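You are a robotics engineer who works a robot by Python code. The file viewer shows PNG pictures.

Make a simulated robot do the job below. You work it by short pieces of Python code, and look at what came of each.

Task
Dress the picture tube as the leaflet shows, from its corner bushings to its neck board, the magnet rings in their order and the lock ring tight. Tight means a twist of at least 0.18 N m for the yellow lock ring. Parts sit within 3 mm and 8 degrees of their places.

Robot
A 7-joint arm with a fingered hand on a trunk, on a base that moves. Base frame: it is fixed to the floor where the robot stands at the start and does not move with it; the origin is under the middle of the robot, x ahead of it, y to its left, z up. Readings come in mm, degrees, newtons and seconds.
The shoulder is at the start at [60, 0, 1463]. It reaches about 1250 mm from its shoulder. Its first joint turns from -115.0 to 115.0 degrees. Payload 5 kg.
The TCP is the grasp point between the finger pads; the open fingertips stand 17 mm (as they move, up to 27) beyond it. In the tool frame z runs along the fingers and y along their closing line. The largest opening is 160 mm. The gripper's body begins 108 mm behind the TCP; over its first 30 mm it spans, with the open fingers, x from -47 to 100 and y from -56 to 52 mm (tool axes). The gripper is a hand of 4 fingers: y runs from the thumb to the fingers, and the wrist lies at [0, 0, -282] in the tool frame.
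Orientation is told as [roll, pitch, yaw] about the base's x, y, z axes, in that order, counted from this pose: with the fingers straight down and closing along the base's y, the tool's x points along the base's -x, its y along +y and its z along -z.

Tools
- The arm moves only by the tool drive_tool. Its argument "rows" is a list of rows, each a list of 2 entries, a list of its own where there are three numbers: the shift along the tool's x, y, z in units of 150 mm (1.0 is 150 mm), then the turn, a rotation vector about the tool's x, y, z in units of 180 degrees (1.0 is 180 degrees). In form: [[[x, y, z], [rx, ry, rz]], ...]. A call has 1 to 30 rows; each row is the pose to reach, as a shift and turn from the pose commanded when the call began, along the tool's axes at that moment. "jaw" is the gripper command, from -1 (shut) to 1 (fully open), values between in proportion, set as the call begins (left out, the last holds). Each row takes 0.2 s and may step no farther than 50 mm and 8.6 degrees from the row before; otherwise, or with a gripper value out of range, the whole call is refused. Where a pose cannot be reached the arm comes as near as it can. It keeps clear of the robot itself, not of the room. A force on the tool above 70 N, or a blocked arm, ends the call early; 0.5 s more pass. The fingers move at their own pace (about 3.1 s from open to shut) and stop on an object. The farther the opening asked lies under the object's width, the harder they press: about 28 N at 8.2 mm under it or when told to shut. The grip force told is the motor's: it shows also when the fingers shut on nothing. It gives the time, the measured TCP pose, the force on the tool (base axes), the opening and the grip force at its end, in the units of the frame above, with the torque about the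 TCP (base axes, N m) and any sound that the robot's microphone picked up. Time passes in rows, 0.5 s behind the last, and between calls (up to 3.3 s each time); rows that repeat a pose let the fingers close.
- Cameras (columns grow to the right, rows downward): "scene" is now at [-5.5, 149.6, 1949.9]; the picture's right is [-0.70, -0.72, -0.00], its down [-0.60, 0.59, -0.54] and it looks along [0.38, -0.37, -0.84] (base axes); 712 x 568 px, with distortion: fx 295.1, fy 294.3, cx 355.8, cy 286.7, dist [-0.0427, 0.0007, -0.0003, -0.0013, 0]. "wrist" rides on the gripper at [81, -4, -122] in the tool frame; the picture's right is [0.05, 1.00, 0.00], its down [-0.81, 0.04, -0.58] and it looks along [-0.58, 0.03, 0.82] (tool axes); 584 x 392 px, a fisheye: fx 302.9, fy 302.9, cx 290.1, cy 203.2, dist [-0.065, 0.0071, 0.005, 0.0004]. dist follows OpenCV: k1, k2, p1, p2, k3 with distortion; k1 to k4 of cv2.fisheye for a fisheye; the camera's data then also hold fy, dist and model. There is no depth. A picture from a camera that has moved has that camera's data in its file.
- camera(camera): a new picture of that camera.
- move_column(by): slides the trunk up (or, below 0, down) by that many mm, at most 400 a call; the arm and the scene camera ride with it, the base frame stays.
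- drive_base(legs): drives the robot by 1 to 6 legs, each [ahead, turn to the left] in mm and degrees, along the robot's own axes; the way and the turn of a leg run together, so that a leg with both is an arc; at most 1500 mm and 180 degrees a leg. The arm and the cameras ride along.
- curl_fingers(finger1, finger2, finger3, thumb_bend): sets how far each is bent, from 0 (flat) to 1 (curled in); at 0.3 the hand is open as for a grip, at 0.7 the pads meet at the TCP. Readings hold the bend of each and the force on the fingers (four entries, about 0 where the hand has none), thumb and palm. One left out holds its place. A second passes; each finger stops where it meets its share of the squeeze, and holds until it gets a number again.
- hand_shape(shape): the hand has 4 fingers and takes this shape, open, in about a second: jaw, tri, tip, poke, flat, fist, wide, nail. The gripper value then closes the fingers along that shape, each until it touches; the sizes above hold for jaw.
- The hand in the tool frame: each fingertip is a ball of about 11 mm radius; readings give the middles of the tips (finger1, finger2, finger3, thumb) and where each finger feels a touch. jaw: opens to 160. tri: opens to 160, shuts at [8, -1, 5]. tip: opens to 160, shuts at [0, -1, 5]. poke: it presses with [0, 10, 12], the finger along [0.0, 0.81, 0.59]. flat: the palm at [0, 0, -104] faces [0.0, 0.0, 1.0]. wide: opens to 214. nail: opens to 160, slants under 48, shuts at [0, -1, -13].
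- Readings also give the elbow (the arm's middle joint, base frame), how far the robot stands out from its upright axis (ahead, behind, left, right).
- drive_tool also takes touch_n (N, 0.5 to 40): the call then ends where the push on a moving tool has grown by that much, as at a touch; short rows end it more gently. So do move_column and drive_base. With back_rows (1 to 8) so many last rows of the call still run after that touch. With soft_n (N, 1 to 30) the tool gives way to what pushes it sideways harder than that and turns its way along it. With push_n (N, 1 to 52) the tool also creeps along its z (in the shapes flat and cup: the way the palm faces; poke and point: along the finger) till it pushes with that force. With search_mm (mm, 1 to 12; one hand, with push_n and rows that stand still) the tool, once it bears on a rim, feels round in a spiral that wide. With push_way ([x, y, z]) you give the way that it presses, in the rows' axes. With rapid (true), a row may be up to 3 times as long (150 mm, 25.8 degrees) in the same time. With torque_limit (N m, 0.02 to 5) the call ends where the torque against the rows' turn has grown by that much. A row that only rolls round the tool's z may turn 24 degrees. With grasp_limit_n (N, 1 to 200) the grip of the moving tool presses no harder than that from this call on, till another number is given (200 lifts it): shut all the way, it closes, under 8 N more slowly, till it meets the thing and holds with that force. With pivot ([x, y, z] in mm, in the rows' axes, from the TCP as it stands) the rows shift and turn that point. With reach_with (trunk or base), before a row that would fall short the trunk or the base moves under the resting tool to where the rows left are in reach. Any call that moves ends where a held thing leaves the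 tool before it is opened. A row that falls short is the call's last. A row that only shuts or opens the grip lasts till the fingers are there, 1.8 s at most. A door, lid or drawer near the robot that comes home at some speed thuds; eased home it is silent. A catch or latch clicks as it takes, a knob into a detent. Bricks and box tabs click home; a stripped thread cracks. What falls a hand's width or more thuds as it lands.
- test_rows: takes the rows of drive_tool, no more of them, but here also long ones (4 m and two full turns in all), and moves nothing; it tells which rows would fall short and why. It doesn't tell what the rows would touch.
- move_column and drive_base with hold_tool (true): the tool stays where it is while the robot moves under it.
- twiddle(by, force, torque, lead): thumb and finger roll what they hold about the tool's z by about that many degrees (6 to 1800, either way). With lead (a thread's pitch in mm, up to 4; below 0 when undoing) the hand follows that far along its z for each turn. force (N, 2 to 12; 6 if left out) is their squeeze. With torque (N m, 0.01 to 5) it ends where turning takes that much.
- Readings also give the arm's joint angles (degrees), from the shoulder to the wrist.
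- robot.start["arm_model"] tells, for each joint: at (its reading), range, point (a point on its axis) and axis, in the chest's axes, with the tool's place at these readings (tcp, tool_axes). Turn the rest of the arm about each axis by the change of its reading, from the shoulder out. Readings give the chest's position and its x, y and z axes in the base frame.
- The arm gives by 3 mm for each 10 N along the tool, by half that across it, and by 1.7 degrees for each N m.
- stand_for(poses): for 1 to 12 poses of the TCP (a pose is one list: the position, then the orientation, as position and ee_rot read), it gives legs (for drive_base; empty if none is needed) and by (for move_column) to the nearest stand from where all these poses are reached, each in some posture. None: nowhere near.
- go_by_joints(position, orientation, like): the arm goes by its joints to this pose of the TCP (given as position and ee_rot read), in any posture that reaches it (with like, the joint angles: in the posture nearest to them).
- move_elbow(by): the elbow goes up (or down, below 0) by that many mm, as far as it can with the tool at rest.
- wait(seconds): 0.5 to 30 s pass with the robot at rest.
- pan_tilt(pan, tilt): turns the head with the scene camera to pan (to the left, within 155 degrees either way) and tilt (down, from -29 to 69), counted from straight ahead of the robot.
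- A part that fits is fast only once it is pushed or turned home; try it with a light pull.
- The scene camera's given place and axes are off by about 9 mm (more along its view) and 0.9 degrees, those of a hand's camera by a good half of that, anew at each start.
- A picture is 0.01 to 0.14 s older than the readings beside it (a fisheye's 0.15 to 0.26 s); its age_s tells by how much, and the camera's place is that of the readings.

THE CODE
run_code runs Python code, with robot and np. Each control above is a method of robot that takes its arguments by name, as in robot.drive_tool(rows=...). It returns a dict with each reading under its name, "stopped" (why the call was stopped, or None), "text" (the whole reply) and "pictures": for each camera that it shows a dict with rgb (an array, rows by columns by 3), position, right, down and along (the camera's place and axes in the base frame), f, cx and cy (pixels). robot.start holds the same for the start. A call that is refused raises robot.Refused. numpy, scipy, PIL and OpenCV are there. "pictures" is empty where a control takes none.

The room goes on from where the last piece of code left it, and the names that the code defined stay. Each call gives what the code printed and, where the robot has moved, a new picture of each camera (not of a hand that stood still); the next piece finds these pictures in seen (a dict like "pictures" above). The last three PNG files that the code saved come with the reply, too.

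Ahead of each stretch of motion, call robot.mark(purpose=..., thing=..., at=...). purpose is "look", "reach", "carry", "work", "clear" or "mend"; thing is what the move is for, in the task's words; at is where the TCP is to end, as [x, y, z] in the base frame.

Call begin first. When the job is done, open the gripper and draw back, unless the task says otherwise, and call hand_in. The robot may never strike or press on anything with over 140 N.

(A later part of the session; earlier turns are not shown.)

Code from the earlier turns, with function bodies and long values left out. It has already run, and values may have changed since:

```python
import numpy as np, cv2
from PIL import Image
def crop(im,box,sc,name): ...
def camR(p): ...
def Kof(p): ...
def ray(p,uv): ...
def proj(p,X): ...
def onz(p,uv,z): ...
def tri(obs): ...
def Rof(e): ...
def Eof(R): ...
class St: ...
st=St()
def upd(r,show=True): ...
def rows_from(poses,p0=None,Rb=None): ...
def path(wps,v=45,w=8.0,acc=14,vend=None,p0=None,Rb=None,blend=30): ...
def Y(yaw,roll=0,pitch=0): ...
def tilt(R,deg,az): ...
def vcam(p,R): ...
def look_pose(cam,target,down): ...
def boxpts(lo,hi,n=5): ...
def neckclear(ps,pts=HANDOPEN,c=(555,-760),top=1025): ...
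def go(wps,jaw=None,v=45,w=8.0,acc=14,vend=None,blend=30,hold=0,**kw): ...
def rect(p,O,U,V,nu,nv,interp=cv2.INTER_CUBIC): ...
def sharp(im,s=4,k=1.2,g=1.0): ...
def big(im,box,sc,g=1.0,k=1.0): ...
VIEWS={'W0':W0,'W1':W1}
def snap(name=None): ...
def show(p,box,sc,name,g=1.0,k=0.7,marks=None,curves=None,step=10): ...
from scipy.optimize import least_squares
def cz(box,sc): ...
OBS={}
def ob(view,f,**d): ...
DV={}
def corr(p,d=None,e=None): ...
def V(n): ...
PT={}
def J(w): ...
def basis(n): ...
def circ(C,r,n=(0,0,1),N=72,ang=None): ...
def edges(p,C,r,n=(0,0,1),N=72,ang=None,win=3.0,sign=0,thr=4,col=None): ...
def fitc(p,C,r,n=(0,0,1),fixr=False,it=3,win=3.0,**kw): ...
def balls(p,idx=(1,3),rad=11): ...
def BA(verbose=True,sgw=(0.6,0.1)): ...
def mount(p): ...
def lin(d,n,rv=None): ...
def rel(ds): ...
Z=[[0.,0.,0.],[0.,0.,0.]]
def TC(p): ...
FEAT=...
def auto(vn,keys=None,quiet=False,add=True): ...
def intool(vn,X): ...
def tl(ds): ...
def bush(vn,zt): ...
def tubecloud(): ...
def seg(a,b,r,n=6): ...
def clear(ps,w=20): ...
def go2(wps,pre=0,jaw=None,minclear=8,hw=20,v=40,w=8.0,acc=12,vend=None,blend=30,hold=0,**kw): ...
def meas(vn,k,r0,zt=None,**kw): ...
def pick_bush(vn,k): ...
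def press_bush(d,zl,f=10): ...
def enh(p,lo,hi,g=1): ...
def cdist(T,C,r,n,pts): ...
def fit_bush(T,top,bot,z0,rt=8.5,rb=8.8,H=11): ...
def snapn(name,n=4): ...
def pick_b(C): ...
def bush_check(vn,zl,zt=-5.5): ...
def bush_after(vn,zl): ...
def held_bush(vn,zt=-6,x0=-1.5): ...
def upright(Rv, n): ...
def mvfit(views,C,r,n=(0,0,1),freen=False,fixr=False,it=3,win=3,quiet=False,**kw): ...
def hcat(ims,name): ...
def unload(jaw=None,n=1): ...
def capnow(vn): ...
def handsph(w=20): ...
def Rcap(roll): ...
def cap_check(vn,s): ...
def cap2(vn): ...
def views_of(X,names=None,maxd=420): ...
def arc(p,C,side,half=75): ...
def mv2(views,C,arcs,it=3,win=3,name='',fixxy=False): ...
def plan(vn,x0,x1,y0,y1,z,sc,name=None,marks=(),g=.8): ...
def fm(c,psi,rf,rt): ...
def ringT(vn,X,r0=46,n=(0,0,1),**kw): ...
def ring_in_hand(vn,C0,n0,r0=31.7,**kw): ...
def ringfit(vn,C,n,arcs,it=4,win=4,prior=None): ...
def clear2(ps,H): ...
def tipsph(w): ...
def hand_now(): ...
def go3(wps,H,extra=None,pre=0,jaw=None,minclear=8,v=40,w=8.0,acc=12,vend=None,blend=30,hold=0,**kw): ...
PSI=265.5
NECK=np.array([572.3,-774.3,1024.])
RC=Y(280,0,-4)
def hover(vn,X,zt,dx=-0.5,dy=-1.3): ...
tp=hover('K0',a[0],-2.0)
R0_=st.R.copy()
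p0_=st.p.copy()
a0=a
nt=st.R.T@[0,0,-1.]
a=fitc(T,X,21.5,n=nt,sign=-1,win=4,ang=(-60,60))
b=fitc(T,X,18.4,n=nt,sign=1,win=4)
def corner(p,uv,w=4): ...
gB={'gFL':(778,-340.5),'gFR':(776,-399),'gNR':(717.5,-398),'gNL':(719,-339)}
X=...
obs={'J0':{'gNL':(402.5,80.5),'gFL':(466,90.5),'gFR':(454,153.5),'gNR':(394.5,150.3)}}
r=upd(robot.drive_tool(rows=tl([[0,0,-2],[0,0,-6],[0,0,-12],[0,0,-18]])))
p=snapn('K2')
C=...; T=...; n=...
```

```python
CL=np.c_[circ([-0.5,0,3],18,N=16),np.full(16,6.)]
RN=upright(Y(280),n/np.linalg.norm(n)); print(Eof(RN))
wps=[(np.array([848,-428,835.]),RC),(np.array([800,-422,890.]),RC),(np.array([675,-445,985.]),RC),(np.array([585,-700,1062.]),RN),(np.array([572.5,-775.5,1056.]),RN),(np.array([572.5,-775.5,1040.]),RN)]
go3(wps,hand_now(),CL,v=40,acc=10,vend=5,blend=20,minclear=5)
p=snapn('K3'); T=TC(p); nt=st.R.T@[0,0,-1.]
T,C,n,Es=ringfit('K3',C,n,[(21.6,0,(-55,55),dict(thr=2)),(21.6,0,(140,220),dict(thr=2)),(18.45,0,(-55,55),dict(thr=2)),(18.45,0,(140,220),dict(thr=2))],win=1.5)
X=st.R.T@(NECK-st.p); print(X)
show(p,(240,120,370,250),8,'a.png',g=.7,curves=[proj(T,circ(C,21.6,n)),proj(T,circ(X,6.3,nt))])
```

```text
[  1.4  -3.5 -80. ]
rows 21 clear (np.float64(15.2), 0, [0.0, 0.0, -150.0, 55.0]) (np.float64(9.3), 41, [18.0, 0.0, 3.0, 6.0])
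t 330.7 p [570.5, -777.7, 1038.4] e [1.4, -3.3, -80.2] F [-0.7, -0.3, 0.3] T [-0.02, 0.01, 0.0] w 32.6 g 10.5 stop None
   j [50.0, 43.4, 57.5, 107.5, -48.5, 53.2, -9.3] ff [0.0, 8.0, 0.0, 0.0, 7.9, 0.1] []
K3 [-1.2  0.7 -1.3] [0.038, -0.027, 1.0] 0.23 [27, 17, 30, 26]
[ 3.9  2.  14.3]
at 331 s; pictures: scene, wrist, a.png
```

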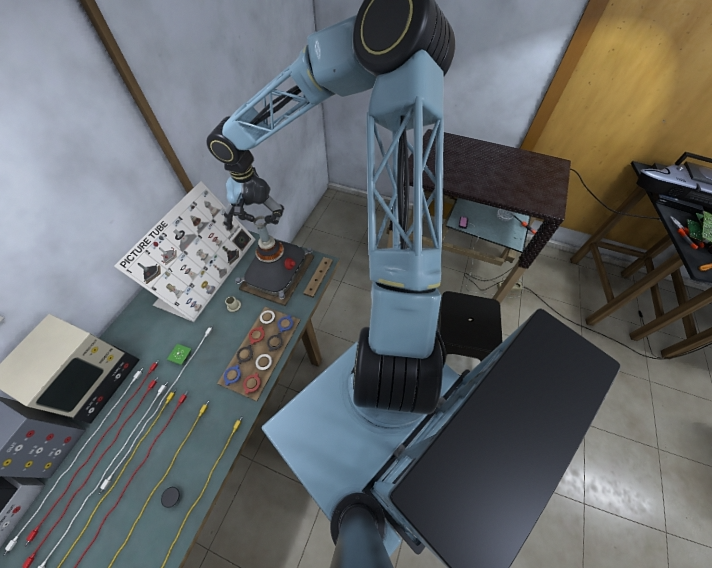

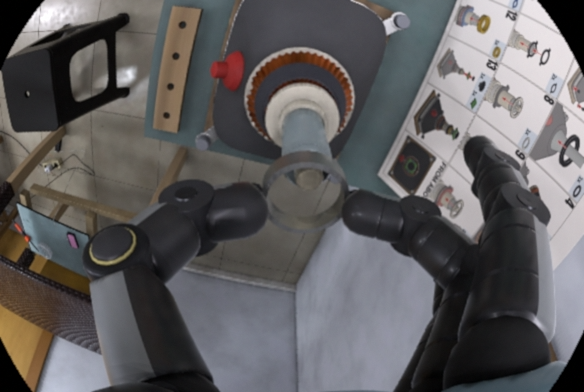

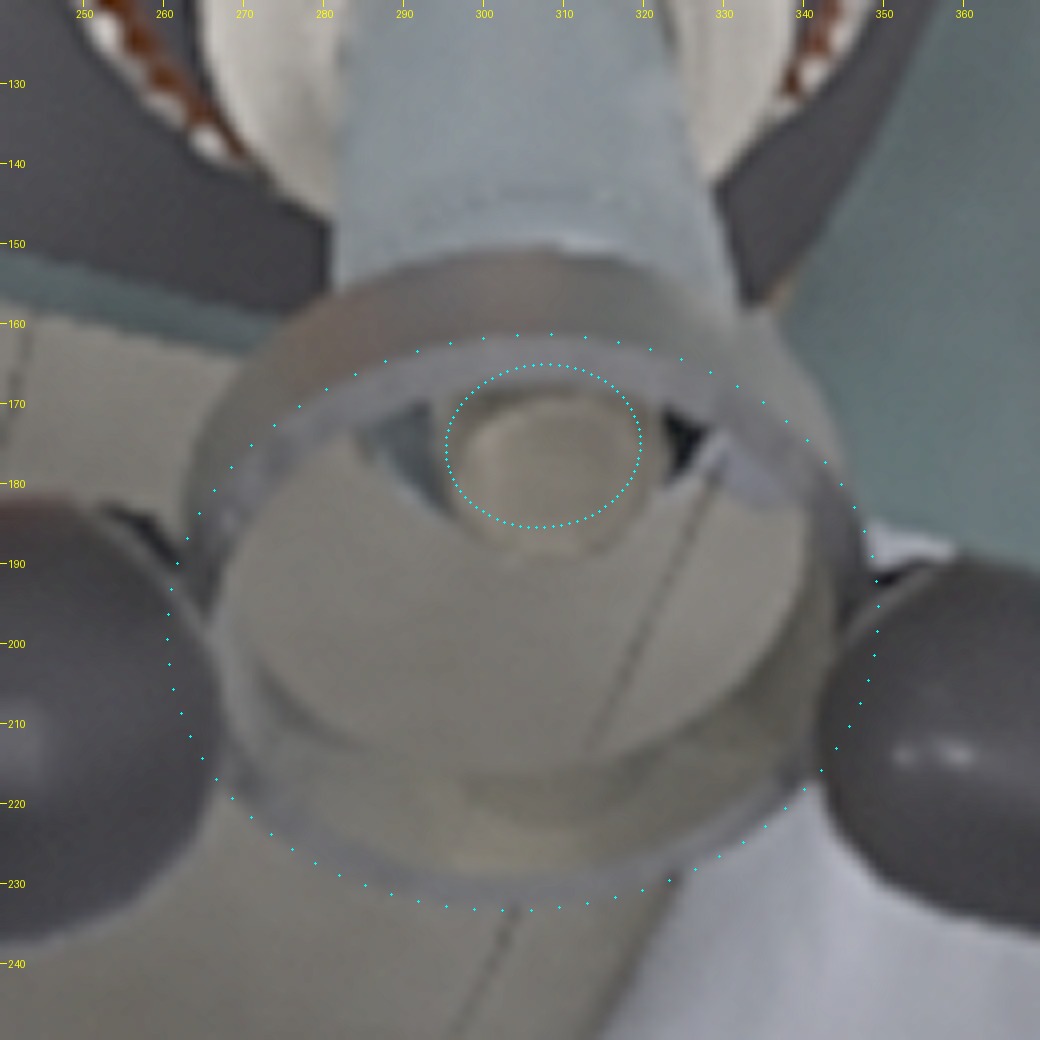

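```python
Xp=onz(T,(308.3,179.3),X[2]); C=np.array([-0.8,0.3,-1.8]); d=st.R@(Xp-C); d[2]=0; print(Xp,d)
ps=path([(st.p+d+[0,0,-8],st.R),(st.p+d+[0,0,971-st.p[2]],st.R)],v=12,acc=5,vend=4,blend=4)
r=upd(robot.drive_tool(rows=rows_from(ps))); print(r['finger forces'])
p=snapn('K4'); T=TC(p); nt=st.R.T@[0,0,-1.]
X=st.R.T@(np.array([573,-775,957])-st.p); print(X)
show(p,(230,110,380,260),7,'a.png',g=.8,curves=[proj(T,circ(C,21.6,n)),proj(T,circ(X,17.5,nt))])
```

```text
[ 1.6  2.6 14.3] [2.4 1.9 0. ]
t 332.5 p [572.7, -773.9, 970.2] e [1.8, -3.2, -80.4] F [0.3, -1.1, -0.7] T [0.0, 0.01, 0.05] w 32.5 g 10.0 stop None
[0.1, 8.1, 0.1, 0.0, 8.0, 0.0]
[-0.4 -0.3 13.2]
at 333 s; pictures: scene, wrist, a.png
```

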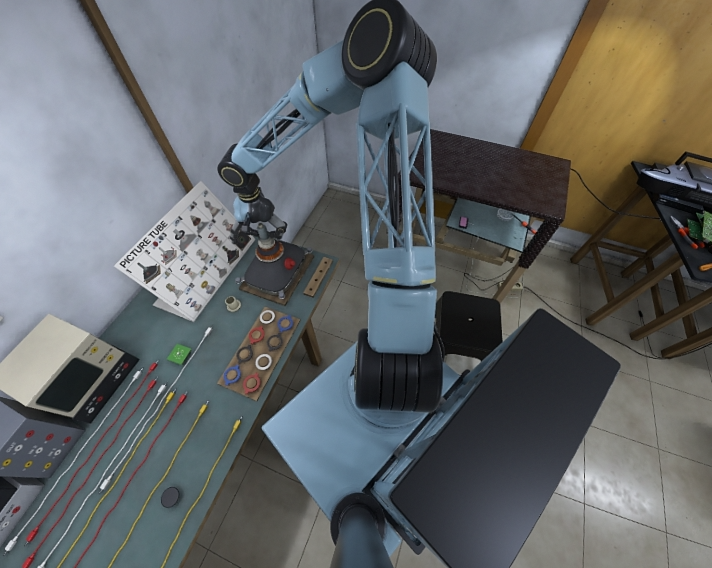

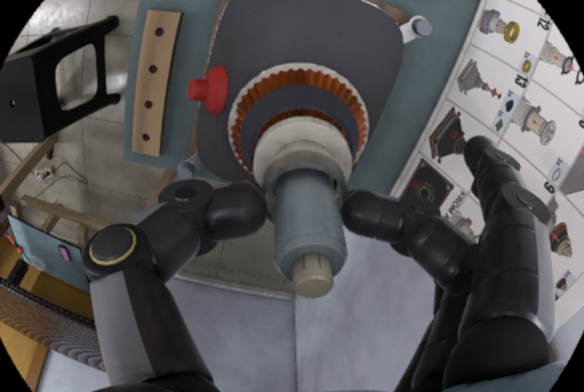

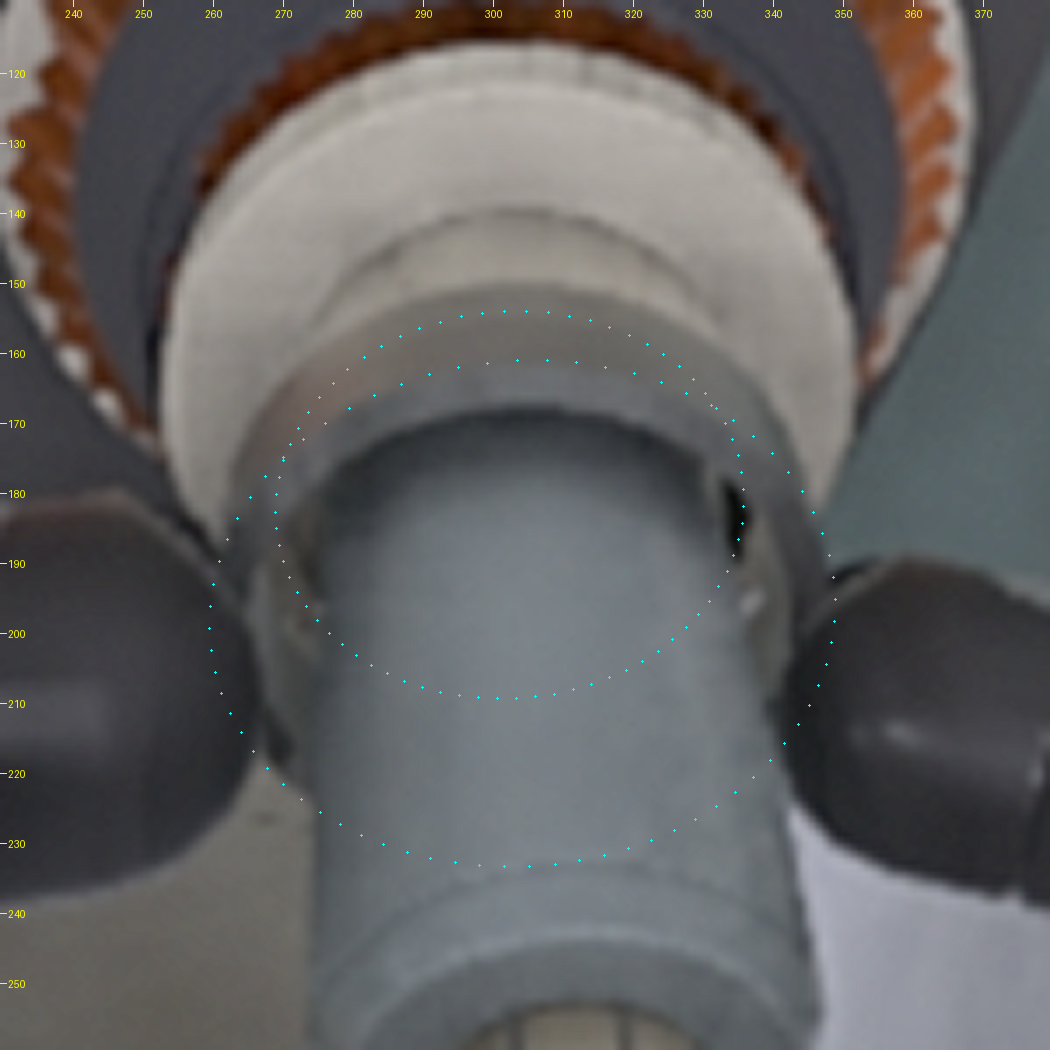

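```python
def axfit(vn,items,C0,it=3,win=3,fz=True):
    "coaxial circles on the vertical axis in the tool frame. items: (r,depth below C0,ang,kw). returns axis point at C0's level"
    p=VIEWS[vn]; T=TC(p); nt=p['tR'].T@[0,0,-1.]; C=np.array(C0,float)
    for k in range(it):
        Es=[edges(T,C+dz*nt,r,nt,ang=a,N=40,win=win if k==0 else 1.8,**kw) for r,dz,a,kw in items]
        f=lambda x:np.r_[np.concatenate([cdist(T,x+dz*nt,r,nt,E) for (r,dz,a,kw),E in zip(items,Es) if len(E)]),(x[2]-C0[2])*(0.05 if fz else 20)]
        so=least_squares(f,C,loss='cauchy',f_scale=.5); C=so.x
    print(vn,'axis',C.round(2).tolist(),'res',np.median(abs(so.fun)).round(2),[len(E) for E in Es]); return C,Es
YB=(50.1,50.5,(-75,75),dict(sign=-1,thr=4)); YC=(27.8,8,(-70,70),dict(sign=-1,thr=4))
for vn,z0 in (('J6',-0.5),('J10',-0.5),('J12',-0.5),('K3',94),('K4',26)):
    for fz in (True,False): Ca,Es=axfit(vn,[YB,YC],[1.5 if vn[0]=='J' else (6 if vn=='K3' else 0.5),0,z0],fz=fz)
T,C,n,Es2=ringfit('K4',[-0.8,0.3,-1.8],n,[(21.6,11,(-50,50),dict(thr=3,sign=1)),(18.45,0,(-40,40),dict(thr=2,sign=1))],win=2)
show(p,(220,50,390,260),5,'a.png',g=.8,curves=Es+Es2)
print(nt)
```

```text
J6 axis [0.73, 0.01, 1.54] res 0.23 [40, 40]
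J6 axis [1.32, -0.06, -0.49] res 0.37 [40, 40]
J10 axis [2.06, 0.01, 1.51] res 0.19 [40, 40]
J10 axis [2.65, -0.06, -0.49] res 0.41 [40, 40]
J12 axis [2.1, 0.66, 0.16] res 0.15 [40, 40]
J12 axis [2.28, 0.63, -0.5] res 0.21 [40, 40]
K3 axis [6.31, 1.09, 95.81] res 0.11 [40, 40]
K3 axis [6.53, 1.06, 94.0] res 0.19 [40, 40]
K4 axis [1.26, -0.02, 28.87] res 0.16 [40, 40]
K4 axis [1.93, -0.11, 26.01] res 0.45 [40, 40]
K4 [-0.6  0.1 -2.7] [0.03, -0.001, 1.0] 0.11 [30, 29]
[ 0.1 -0.   1. ]
at 333 s; pictures: a.png
```

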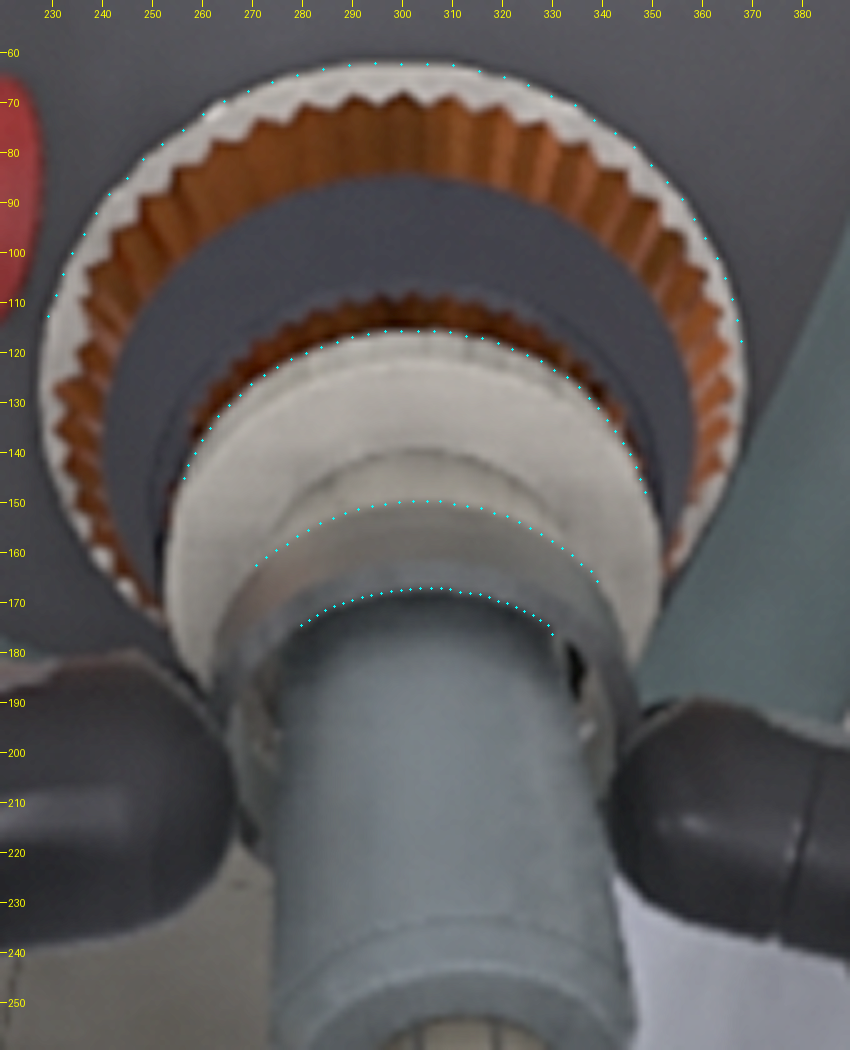

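```python
d=st.R@[0.6,0.3,0]
r=upd(robot.drive_tool(rows=rel([d+[0,0,-z] for z in (1.5,4,7,10,13,15.5,17.5,19.5)]),touch_n=2.5)); print(r['finger forces'])
p=snapn('K5'); T=TC(p); nt=st.R.T@[0,0,-1.]
Ca,Es=axfit('K5',[YB,YC],[0,0,st.p[2]-943.5])
T,C,n,Es2=ringfit('K5',[-0.8,0.3,-1.8],n,[(21.6,11,(-50,50),dict(thr=3,sign=1)),(18.45,0,(-40,40),dict(thr=2,sign=0))],win=2)
show(p,(230,110,380,260),7,'a.png',g=.8,curves=Es2)
```

```text
t 334.7 p [573.1, -775.2, 954.0] e [1.8, -3.2, -80.4] F [0.1, -0.2, 1.5] T [0.0, 0.04, 0.01] w 32.7 g 9.8 stop stopped in row 8: the force on the tool changed by as much as was asked; the commanded pose now lies on the row's line, as far along as the tool got
[0.0, 8.7, 0.0, 0.0, 8.6, 0.0]
K5 axis [-0.61, 0.51, 10.43] res 0.15 [40, 40]
K5 [ 2.  -0.2 -8.3] [-0.013, 0.004, 1.0] 0.1 [30, 22]
at 335 s; pictures: scene, wrist, a.png
```

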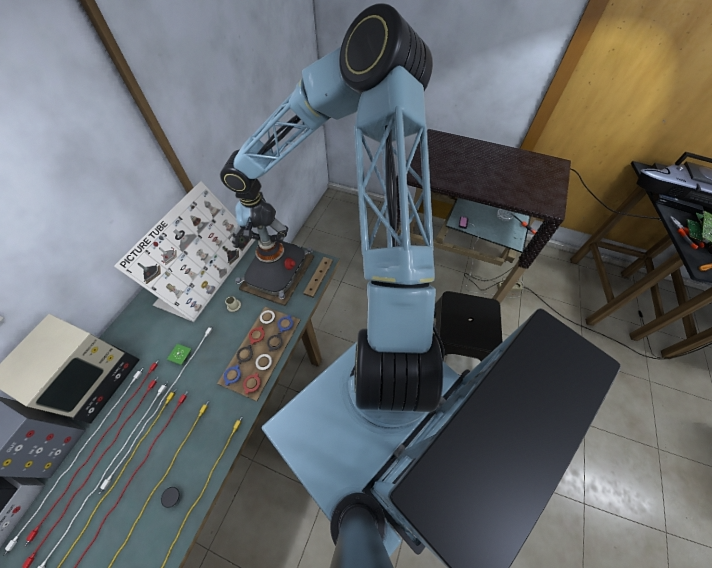

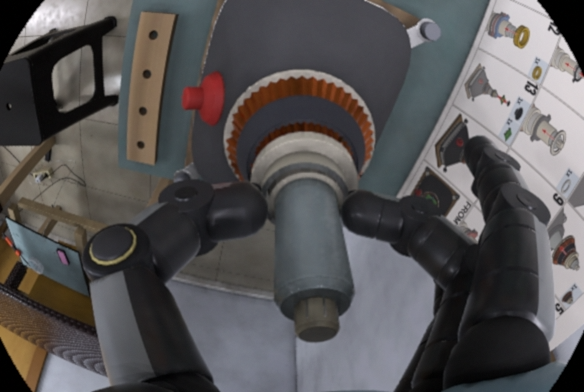

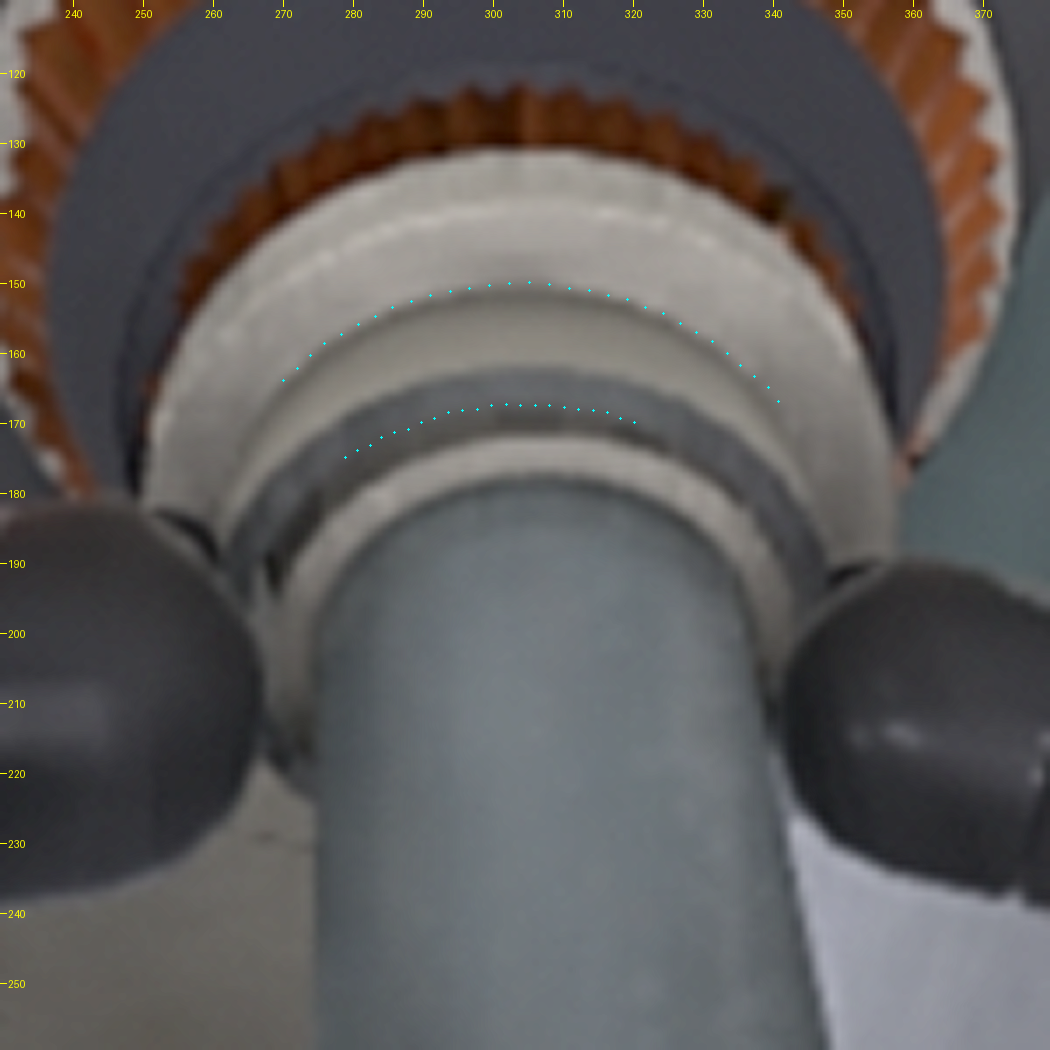

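```python
robot.mark(purpose='clear',thing='clamp ring',at=[573,-775,968])
r=upd(robot.drive_tool(rows=[Z]*2+rel([[0,0,4],[0,0,14]]),jaw=J(45)))
p=snapn('K6'); T=TC(p); nt=st.R.T@[0,0,-1.]
Ca,Es=axfit('K6',[YB,YC],[0,0,st.p[2]-943.5])
show(p,(230,90,380,240),7,'a.png',g=.8,curves=[proj(T,circ(Ca,21.6,nt,ang=(-90,90),N=30)),proj(T,circ(Ca-11*nt,21.6,nt))])
r=upd(robot.hand_shape(shape='tip'))
RH=Y(330)
print(clear2([(np.array([665.3,-589.1,z]),RH) for z in (797,810,830,860)],tipsph(52)))
```

```text
t 337.8 p [571.6, -772.9, 967.1] e [1.9, -3.2, -80.4] F [-0.2, 0.1, -0.5] T [-0.02, 0.02, -0.01] w 46.4 g 0.1 stop None
K6 axis [-0.74, 0.31, 24.72] res 0.14 [40, 40]
t 338.7 p [571.6, -772.9, 967.0] e [1.9, -3.2, -80.4] F [-0.1, -0.3, -0.3] T [-0.03, 0.02, 0.01] w 159.5 g 0.0 stop None
(np.float64(22.2), 0, [0.0, -54.0, -28.0, 15.0])
at 339 s; pictures: scene, wrist, a.png
```

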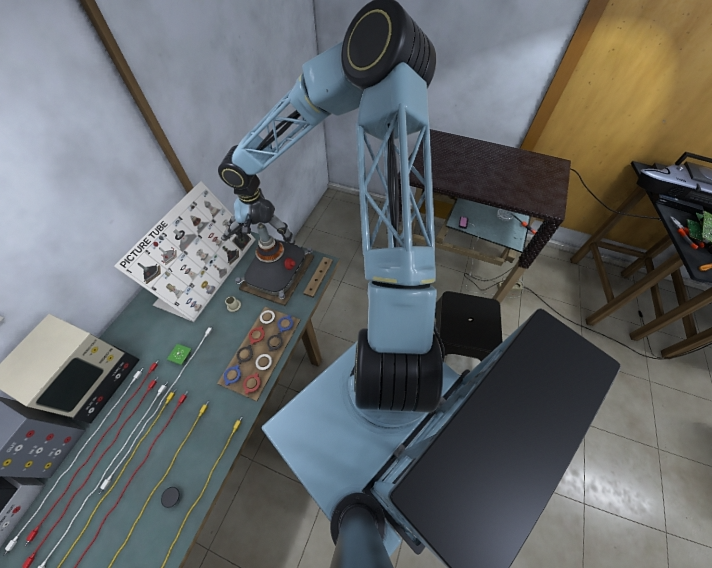

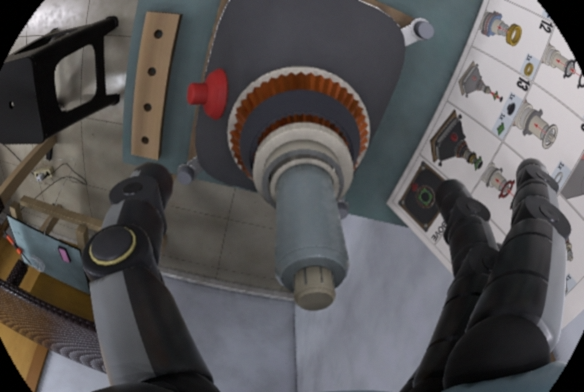

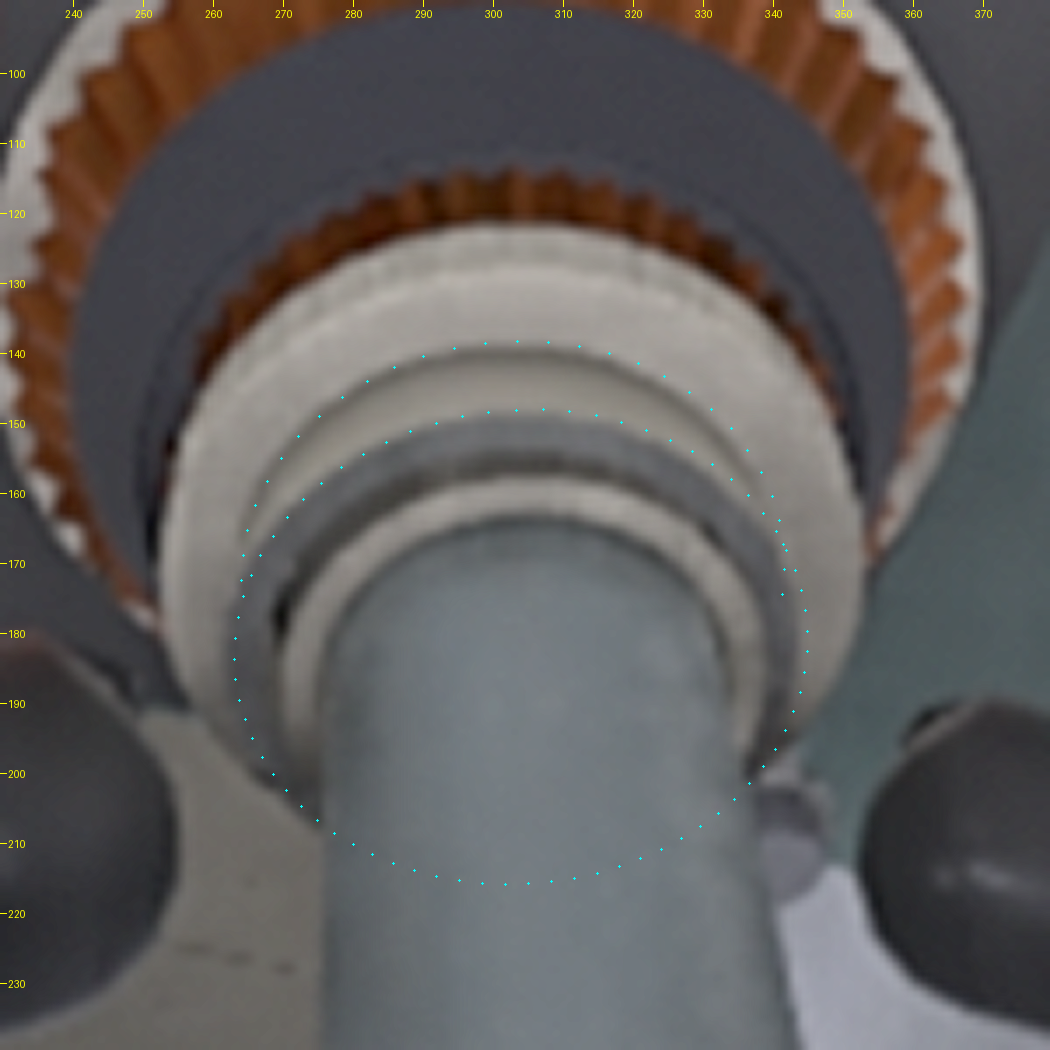

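```python
snapn('K7')
O=np.array([768,-487,765.]); ex=np.array([738,-907,765.])-O; Lx=np.linalg.norm(ex); ex/=Lx; ey=np.array([878,-910,1027.])-np.array([738,-907,765.]); ey-=ex*(ey@ex); Ly=np.linalg.norm(ey); ey/=Ly
print(Lx,Ly)
def leaf(v,u0,u1,v0,v1,sc):
    return Image.fromarray(rect(V(v),O+ex*u0+ey*v1,ex/sc,-ey/sc,int((u1-u0)*sc),int((v1-v0)*sc)).astype(np.uint8))
leaf('K3',60,425,0,280,3.5).save('a.png'); leaf('K7',60,425,0,200,3.5).save('b.png')
best=[]
for v in VIEWS:
    p=V(v); X=O+ex*45+ey*130; uv=proj(p,X)
    if p['model']=='fisheye' and 30<uv[0]<554 and 30<uv[1]<362 and (X-p['position'])@p['along']>0: best.append((round(np.linalg.norm(X-p['position'])),v,uv.round().tolist()))
print(sorted(best))
```

```text
421.070065428546 296.99200112286604
[(321, 'J0', [491.0, 337.0]), (327, 'W1', [304.0, 341.0]), (1050, 'W0', [285.0, 355.0])]
at 339 s; pictures: a.png, b.png
```

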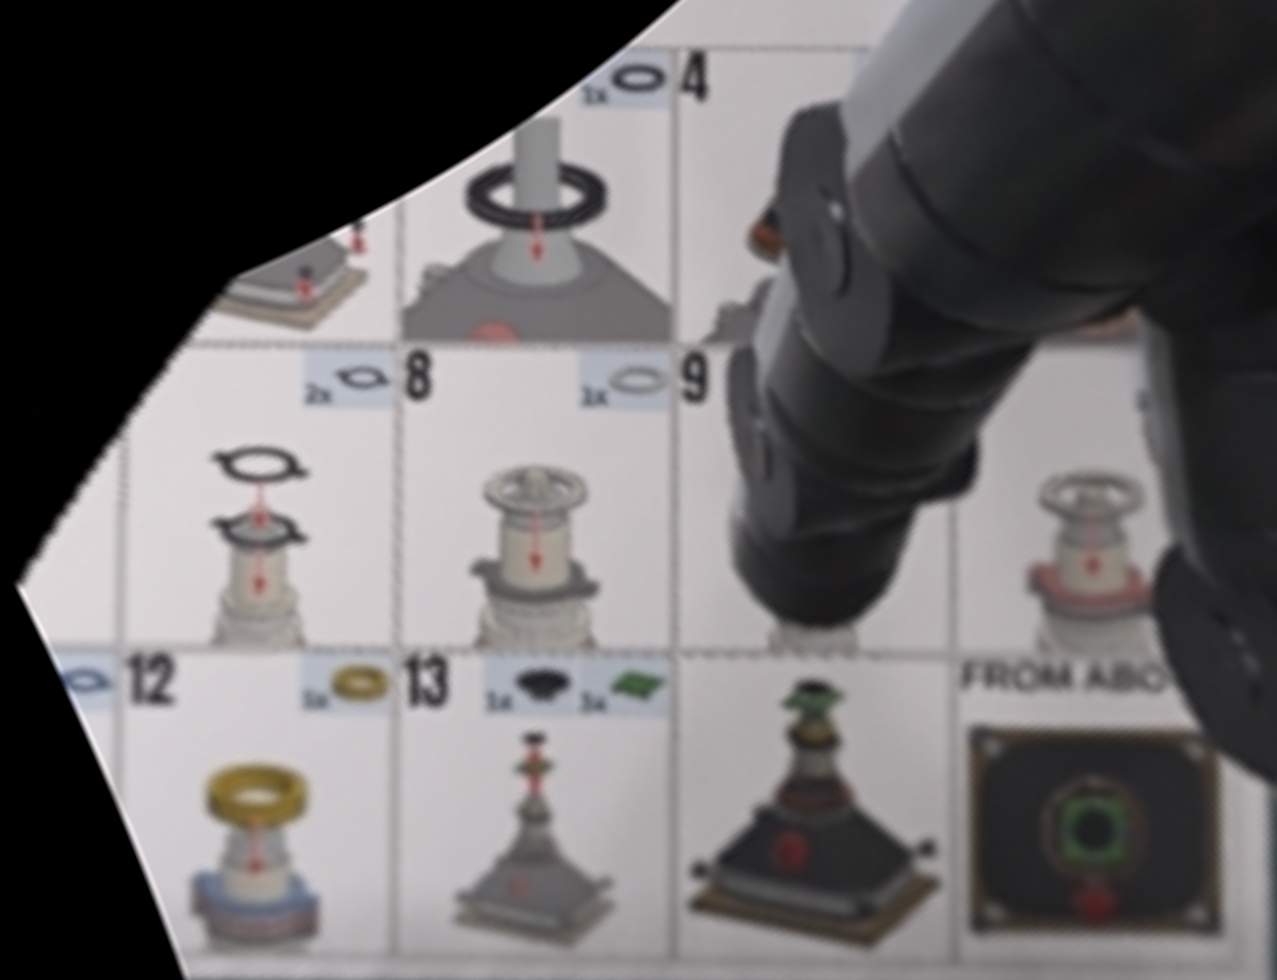

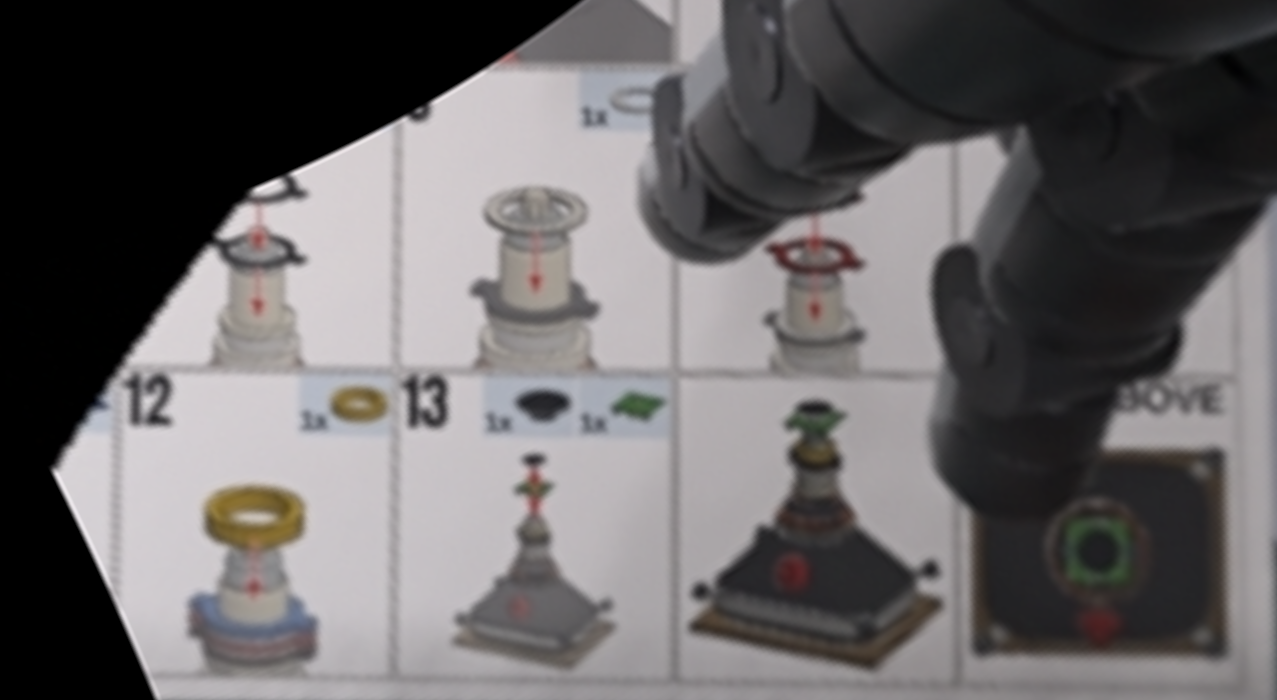

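```python
robot.mark(purpose='reach',thing='holder sleeve',at=[665.3,-589.1,797])
wps=[(np.array([572,-700,975.]),Y(284)),(np.array([635,-610,925.]),Y(312)),(np.array([665.3,-589.1,865.]),RH),(np.array([665.3,-589.1,830.]),RH)]
ps=path(wps,v=36,acc=12,blend=25); cs=[clear2([q],tipsph(max(50,160-10*(i+0.0))))[0] for i,q in enumerate(ps)]; print(len(ps),cs)
assert min(cs)>8
r=upd(robot.drive_tool(rows=rows_from(ps),jaw=J(50))); print(r['joint angles'],r['fingertips'])
p=snapn('L0'); auto('L0',quiet=True); BA(False); T=TC(p); nt=st.R.T@[0,0,-1.]
X=intool('L0',PT['holder']); print(X,PT['holder'])
a=fitc(T,X,14.7,sign=1,win=3); print(a[:3]); c=fitc(T,X+[0,0,37],25,sign=-1,win=3,ang=(-100,100)); print(c[:3])
show(p,(230,70,380,220),7,'a.png',g=.8,curves=[a[3],c[3]])
```

```text
12 [np.float64(44.0), np.float64(47.6), np.float64(54.2), np.float64(51.1), np.float64(49.1), np.float64(52.8), np.float64(60.8), np.float64(58.2), np.float64(48.9), np.float64(35.4), np.float64(29.8), np.float64(30.5)]
t 342.1 p [666.2, -589.7, 830.6] e [-0.2, 0.1, -29.9] F [-0.2, 0.7, 0.0] T [-0.01, 0.0, -0.01] w 50.7 g 0.0 stop None
[27.3, 63.9, 51.1, 106.4, -69.2, 48.5, -28.3] [[29.9, 123.8, -14.5], [0.1, 35.6, 5.9], [-30.3, 121.6, -12.0], [-0.2, -37.7, 4.1]]
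[ 0.6  0.3 29.4] [ 665.4 -589.5  801. ]
(array([ 0.5,  0.3, 29.4]), np.float64(14.804169054592368), np.float64(0.05177408536824313))
(array([ 0.5,  0.3, 66.4]), np.float64(25.024070744416935), np.float64(0.05730376141487703))
at 342 s; pictures: scene, wrist, a.png
```

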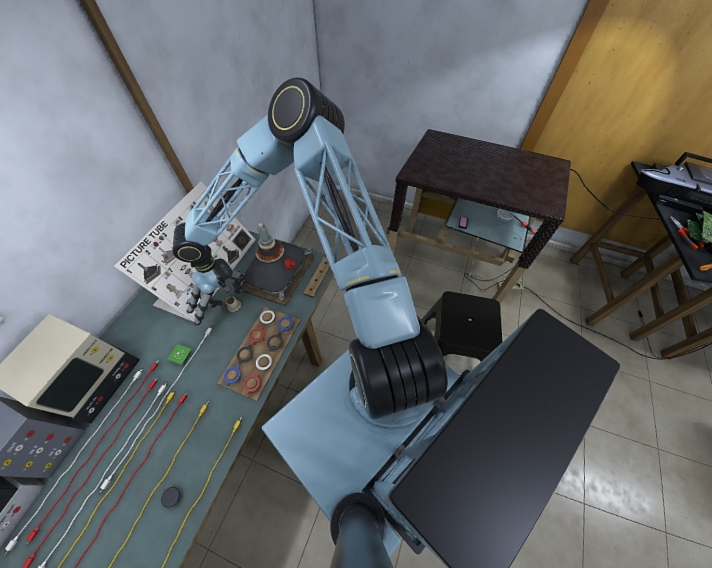

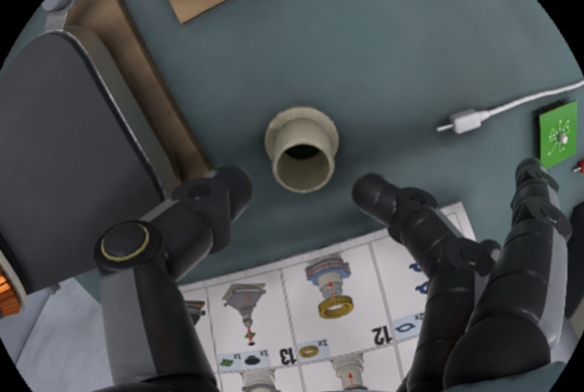

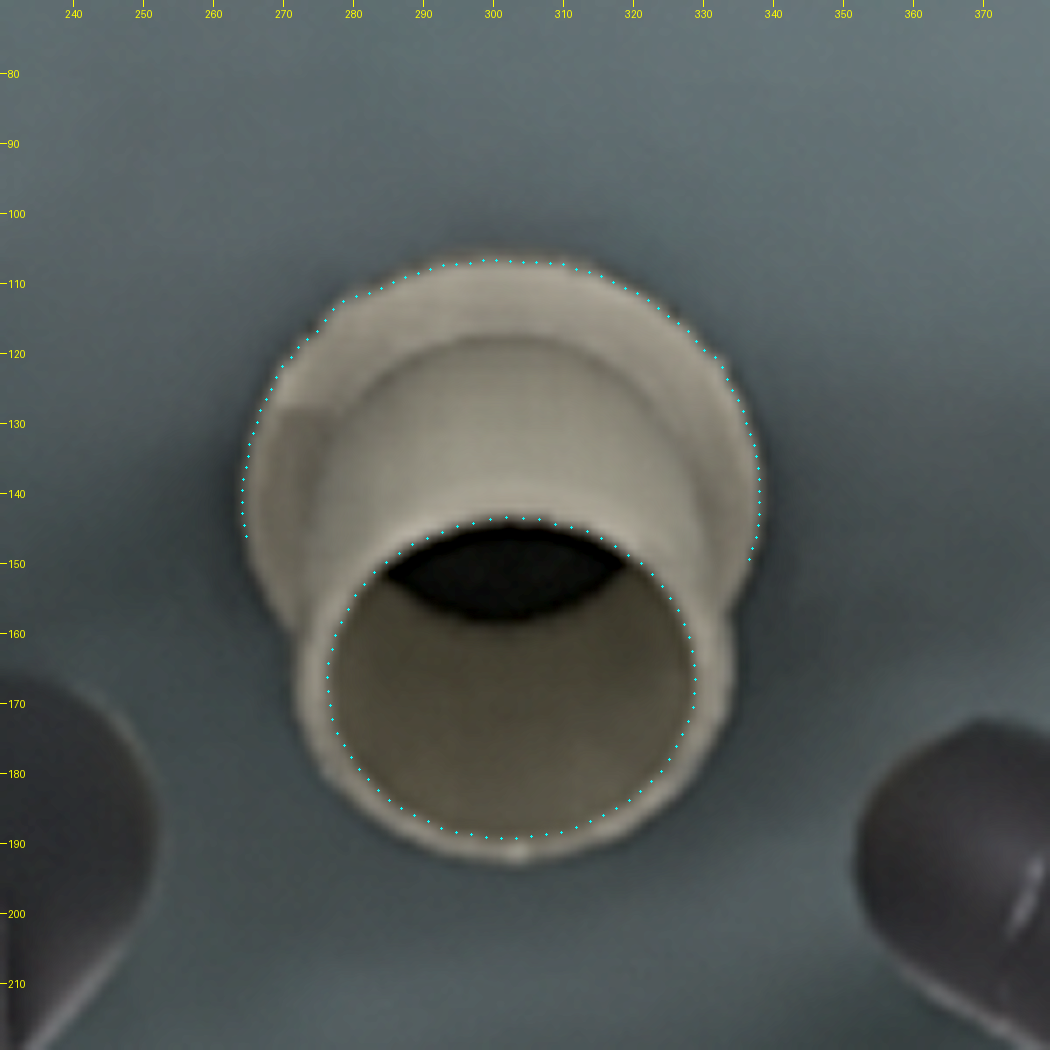

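```python
tp=hover('L0',a[0],-5.5,dx=0,dy=-0.4)
r=upd(robot.drive_tool(rows=rows_from(path([(tp,RH)],v=14,acc=8,vend=3))))
p=snapn('L1'); T=TC(p); a=fitc(T,[0,-0.4,-5.5],14.8,sign=1,win=4); k=14.8/a[1]; X=T['position']+(a[0]-T['position'])*k; print(a[:3],X)
if abs(X[0])>1.2: upd(robot.drive_tool(rows=tl([[X[0],0,0]])))
r=upd(robot.drive_tool(rows=[Z]*6,jaw=-1,grasp_limit_n=14)); print(r['fingertips'],r['finger forces'])
assert r['finger forces'][1]>4
FEAT.pop('holder',None)
robot.mark(purpose='carry',thing='holder sleeve',at=[572,-775,992])
r=upd(robot.drive_tool(rows=rel([[0,0,2],[0,0,8],[0,0,18]]))); print(r['fingertips'],r['finger forces'])
p=snapn('L2'); 
HA=[(14.8,0,(0,350),dict(sign=1,thr=3)),(25,37,(-80,80),dict(sign=-1,thr=3))]
T,C,n,Es=ringfit('L2',[0,-0.4,-5.5],[0,0,1],HA)
show(p,(230,90,380,250),6,'a.png',g=.8,curves=Es)
```

```text
t 343.2 p [664.9, -589.9, 793.4] e [-0.2, 0.2, -29.9] F [1.0, 0.6, -0.2] T [0.01, -0.02, 0.01] w 50.7 g 0.1 stop None
(array([-1. ,  0.9, -5.5]), np.float64(14.825403170748897), np.float64(0.04022741573775246)) [-0.9  0.9 -5.7]
t 345.8 p [664.9, -590.1, 793.7] e [-0.2, 0.2, -29.9] F [0.3, 0.5, -0.2] T [-0.02, 0.01, 0.03] w 32.0 g 13.8 stop None
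[[29.7, 95.6, 3.5], [-1.0, 24.2, 4.8], [-29.7, 96.7, 3.9], [0.2, -28.4, 4.5]] [0.1, 11.7, 0.0, 0.1, 11.7, 0.2]
t 346.9 p [665.6, -588.7, 812.3] e [-0.2, 0.1, -29.9] F [0.5, -0.2, 0.3] T [-0.01, 0.05, 0.02] w 32.0 g 14.4 stop None
[[29.7, 93.9, 4.7], [0.1, 24.0, 6.1], [-30.4, 95.8, 3.6], [0.2, -28.4, 4.5]] [0.0, 11.8, 0.0, 0.0, 11.8, 0.0]
L2 [-0.5 -0.7 -7.9] [0.026, -0.006, 1.0] 0.18 [30, 29]
at 347 s; pictures: scene, wrist, a.png
```

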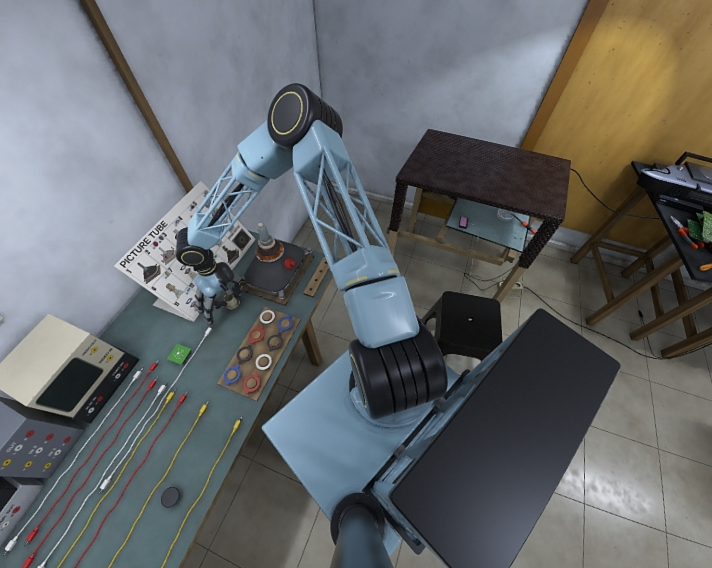

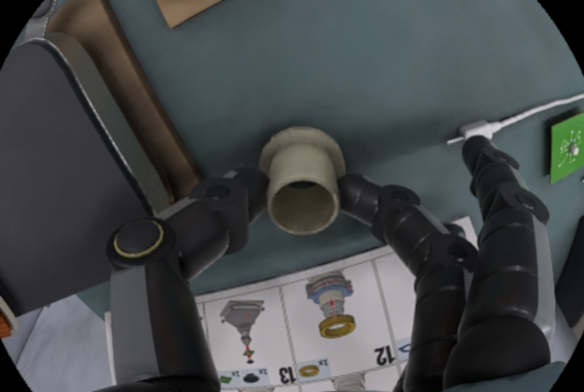

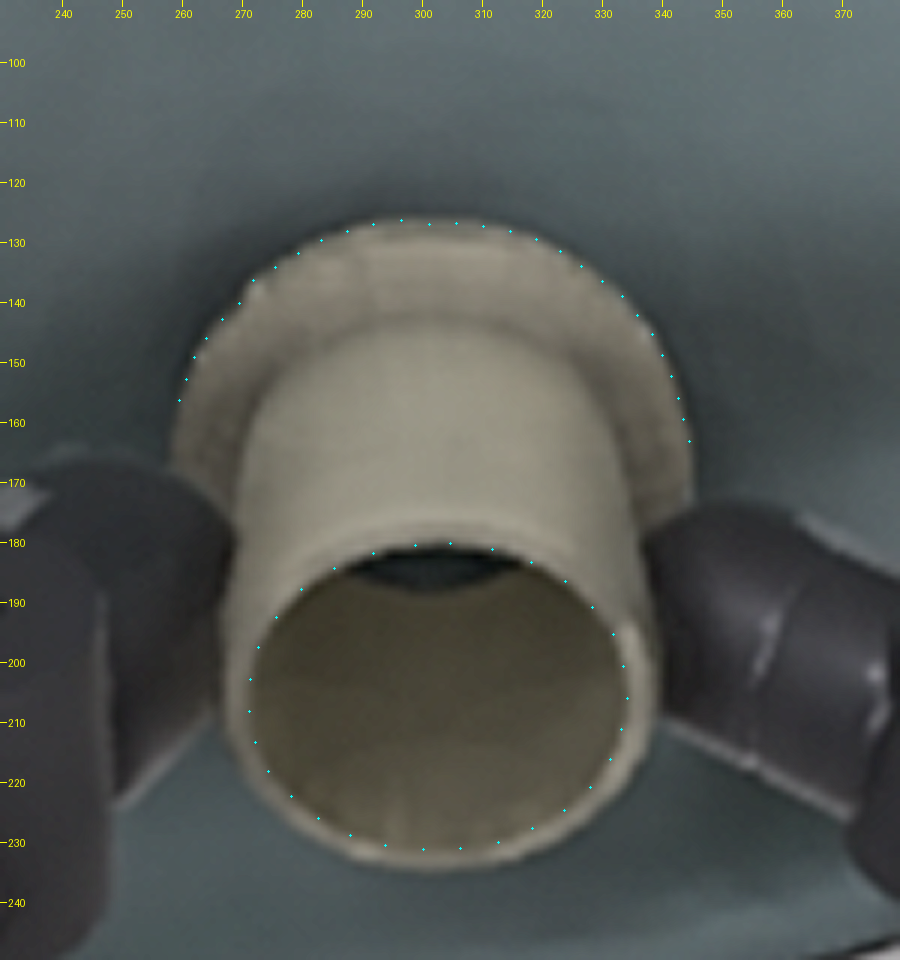

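```python
HA=[(14.8,0,(0,350),dict(sign=1,thr=3)),(25,40.5,(-80,80),dict(sign=-1,thr=3))]
for v in ('L1','L2'): T,C,n,Es=ringfit(v,[0,-0.4,-5.5],[0,0,1],HA)
HS=np.c_[circ([-1,-0.7,32],21,N=16),np.full(16,4.)]
wps=[(np.array([662,-592,880.]),Y(322)),(np.array([610,-690,1068.]),Y(285)),(np.array([574,-765,1082.]),Y(268)),(np.array([573.3,-774.6,1075.]),Y(PSI)),(np.array([573.3,-774.6,1052.]),Y(PSI))]
go3(wps,tipsph(34),HS,v=40,acc=12,vend=5,blend=14,minclear=5)
p=snapn('L3'); T=TC(p)
T,C,n,Es2=ringfit('L3',C,n,[(14.8,0,(0,350),dict(sign=0,thr=3)),(25,40.5,(-80,80),dict(sign=0,thr=3))],win=1.5)
Ca,Es=axfit('L3',[YB,YC],[0,0,st.p[2]-943.5])
show(p,(230,40,380,250),5,'a.png',g=.8,curves=Es+Es2)
```

```text
L1 [-1.4  1.  -5. ] [-0.02, 0.007, 1.0] 0.22 [30, 30]
L2 [-1.4 -0.6 -6.8] [0.003, 0.006, 1.0] 0.16 [30, 30]
rows 14 clear (np.float64(20.5), 27, [0.0, -30.0, 4.0, 13.0]) (np.float64(2.6), 27, [20.0, -1.0, 32.0, 4.0])
Traceback (most recent call last):
  File "code164", line 5, in <module>
    go3(wps,tipsph(34),HS,v=40,acc=12,vend=5,blend=14,minclear=5)
    ~~~^^^^^^^^^^^^^^^^^^^^^^^^^^^^^^^^^^^^^^^^^^^^^^^^^^^^^^^^^^
  File "code136", line 5, in go3
    assert c[0]>=minclear and (c2 is None or c2[0]>=minclear)
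           ^^^^^^^^^^^^^^^^^^^^^^^^^^^^^^^^^^^^^^^^^^^^^^^^^^
AssertionError
at 347 s; pictures: none, as the robot has not moved
```

```python
ps=path(wps,v=40,acc=12,vend=5,blend=14); print([(q[0].round().tolist(),clear2([q],HS)[0]) for q in ps[-6:]])
go3(wps,tipsph(34),HS,v=40,acc=12,vend=5,blend=14,minclear=2)
p=snapn('L3'); T=TC(p)
T,C,n,Es2=ringfit('L3',C,n,[(14.8,0,(0,350),dict(sign=0,thr=3)),(25,40.5,(-80,80),dict(sign=0,thr=3))],win=1.5)
Ca,Es=axfit('L3',[YB,YC],[0,0,st.p[2]-943.5])
show(p,(230,40,380,250),5,'a.png',g=.8,curves=Es+Es2)
```

```text
[([609.0, -692.0, 1065.0], np.float64(50.9)), ([594.0, -723.0, 1074.0], np.float64(27.7)), ([579.0, -755.0, 1080.0], np.float64(21.9)), ([573.0, -773.0, 1071.0], np.float64(16.8)), ([573.0, -775.0, 1057.0], np.float64(6.2)), ([573.0, -775.0, 1052.0], np.float64(2.6))]
rows 14 clear (np.float64(20.5), 27, [0.0, -30.0, 4.0, 13.0]) (np.float64(2.6), 27, [20.0, -1.0, 32.0, 4.0])
t 350.2 p [571.5, -779.3, 1052.3] e [0.0, 0.4, -94.4] F [-1.1, -0.7, -0.6] T [-0.03, 0.0, 0.01] w 32.0 g 14.7 stop None
   j [49.0, 43.0, 56.3, 104.2, -42.2, 56.8, -0.4] ff [0.0, 11.7, 0.1, 0.0, 11.7, 0.0] []
L3 [-1.3 -0.6 -7. ] [0.004, 0.005, 1.0] 0.11 [30, 29]
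L3 axis [2.52, 0.68, 108.05] res 0.17 [40, 40]
at 350 s; pictures: scene, wrist, a.png
```

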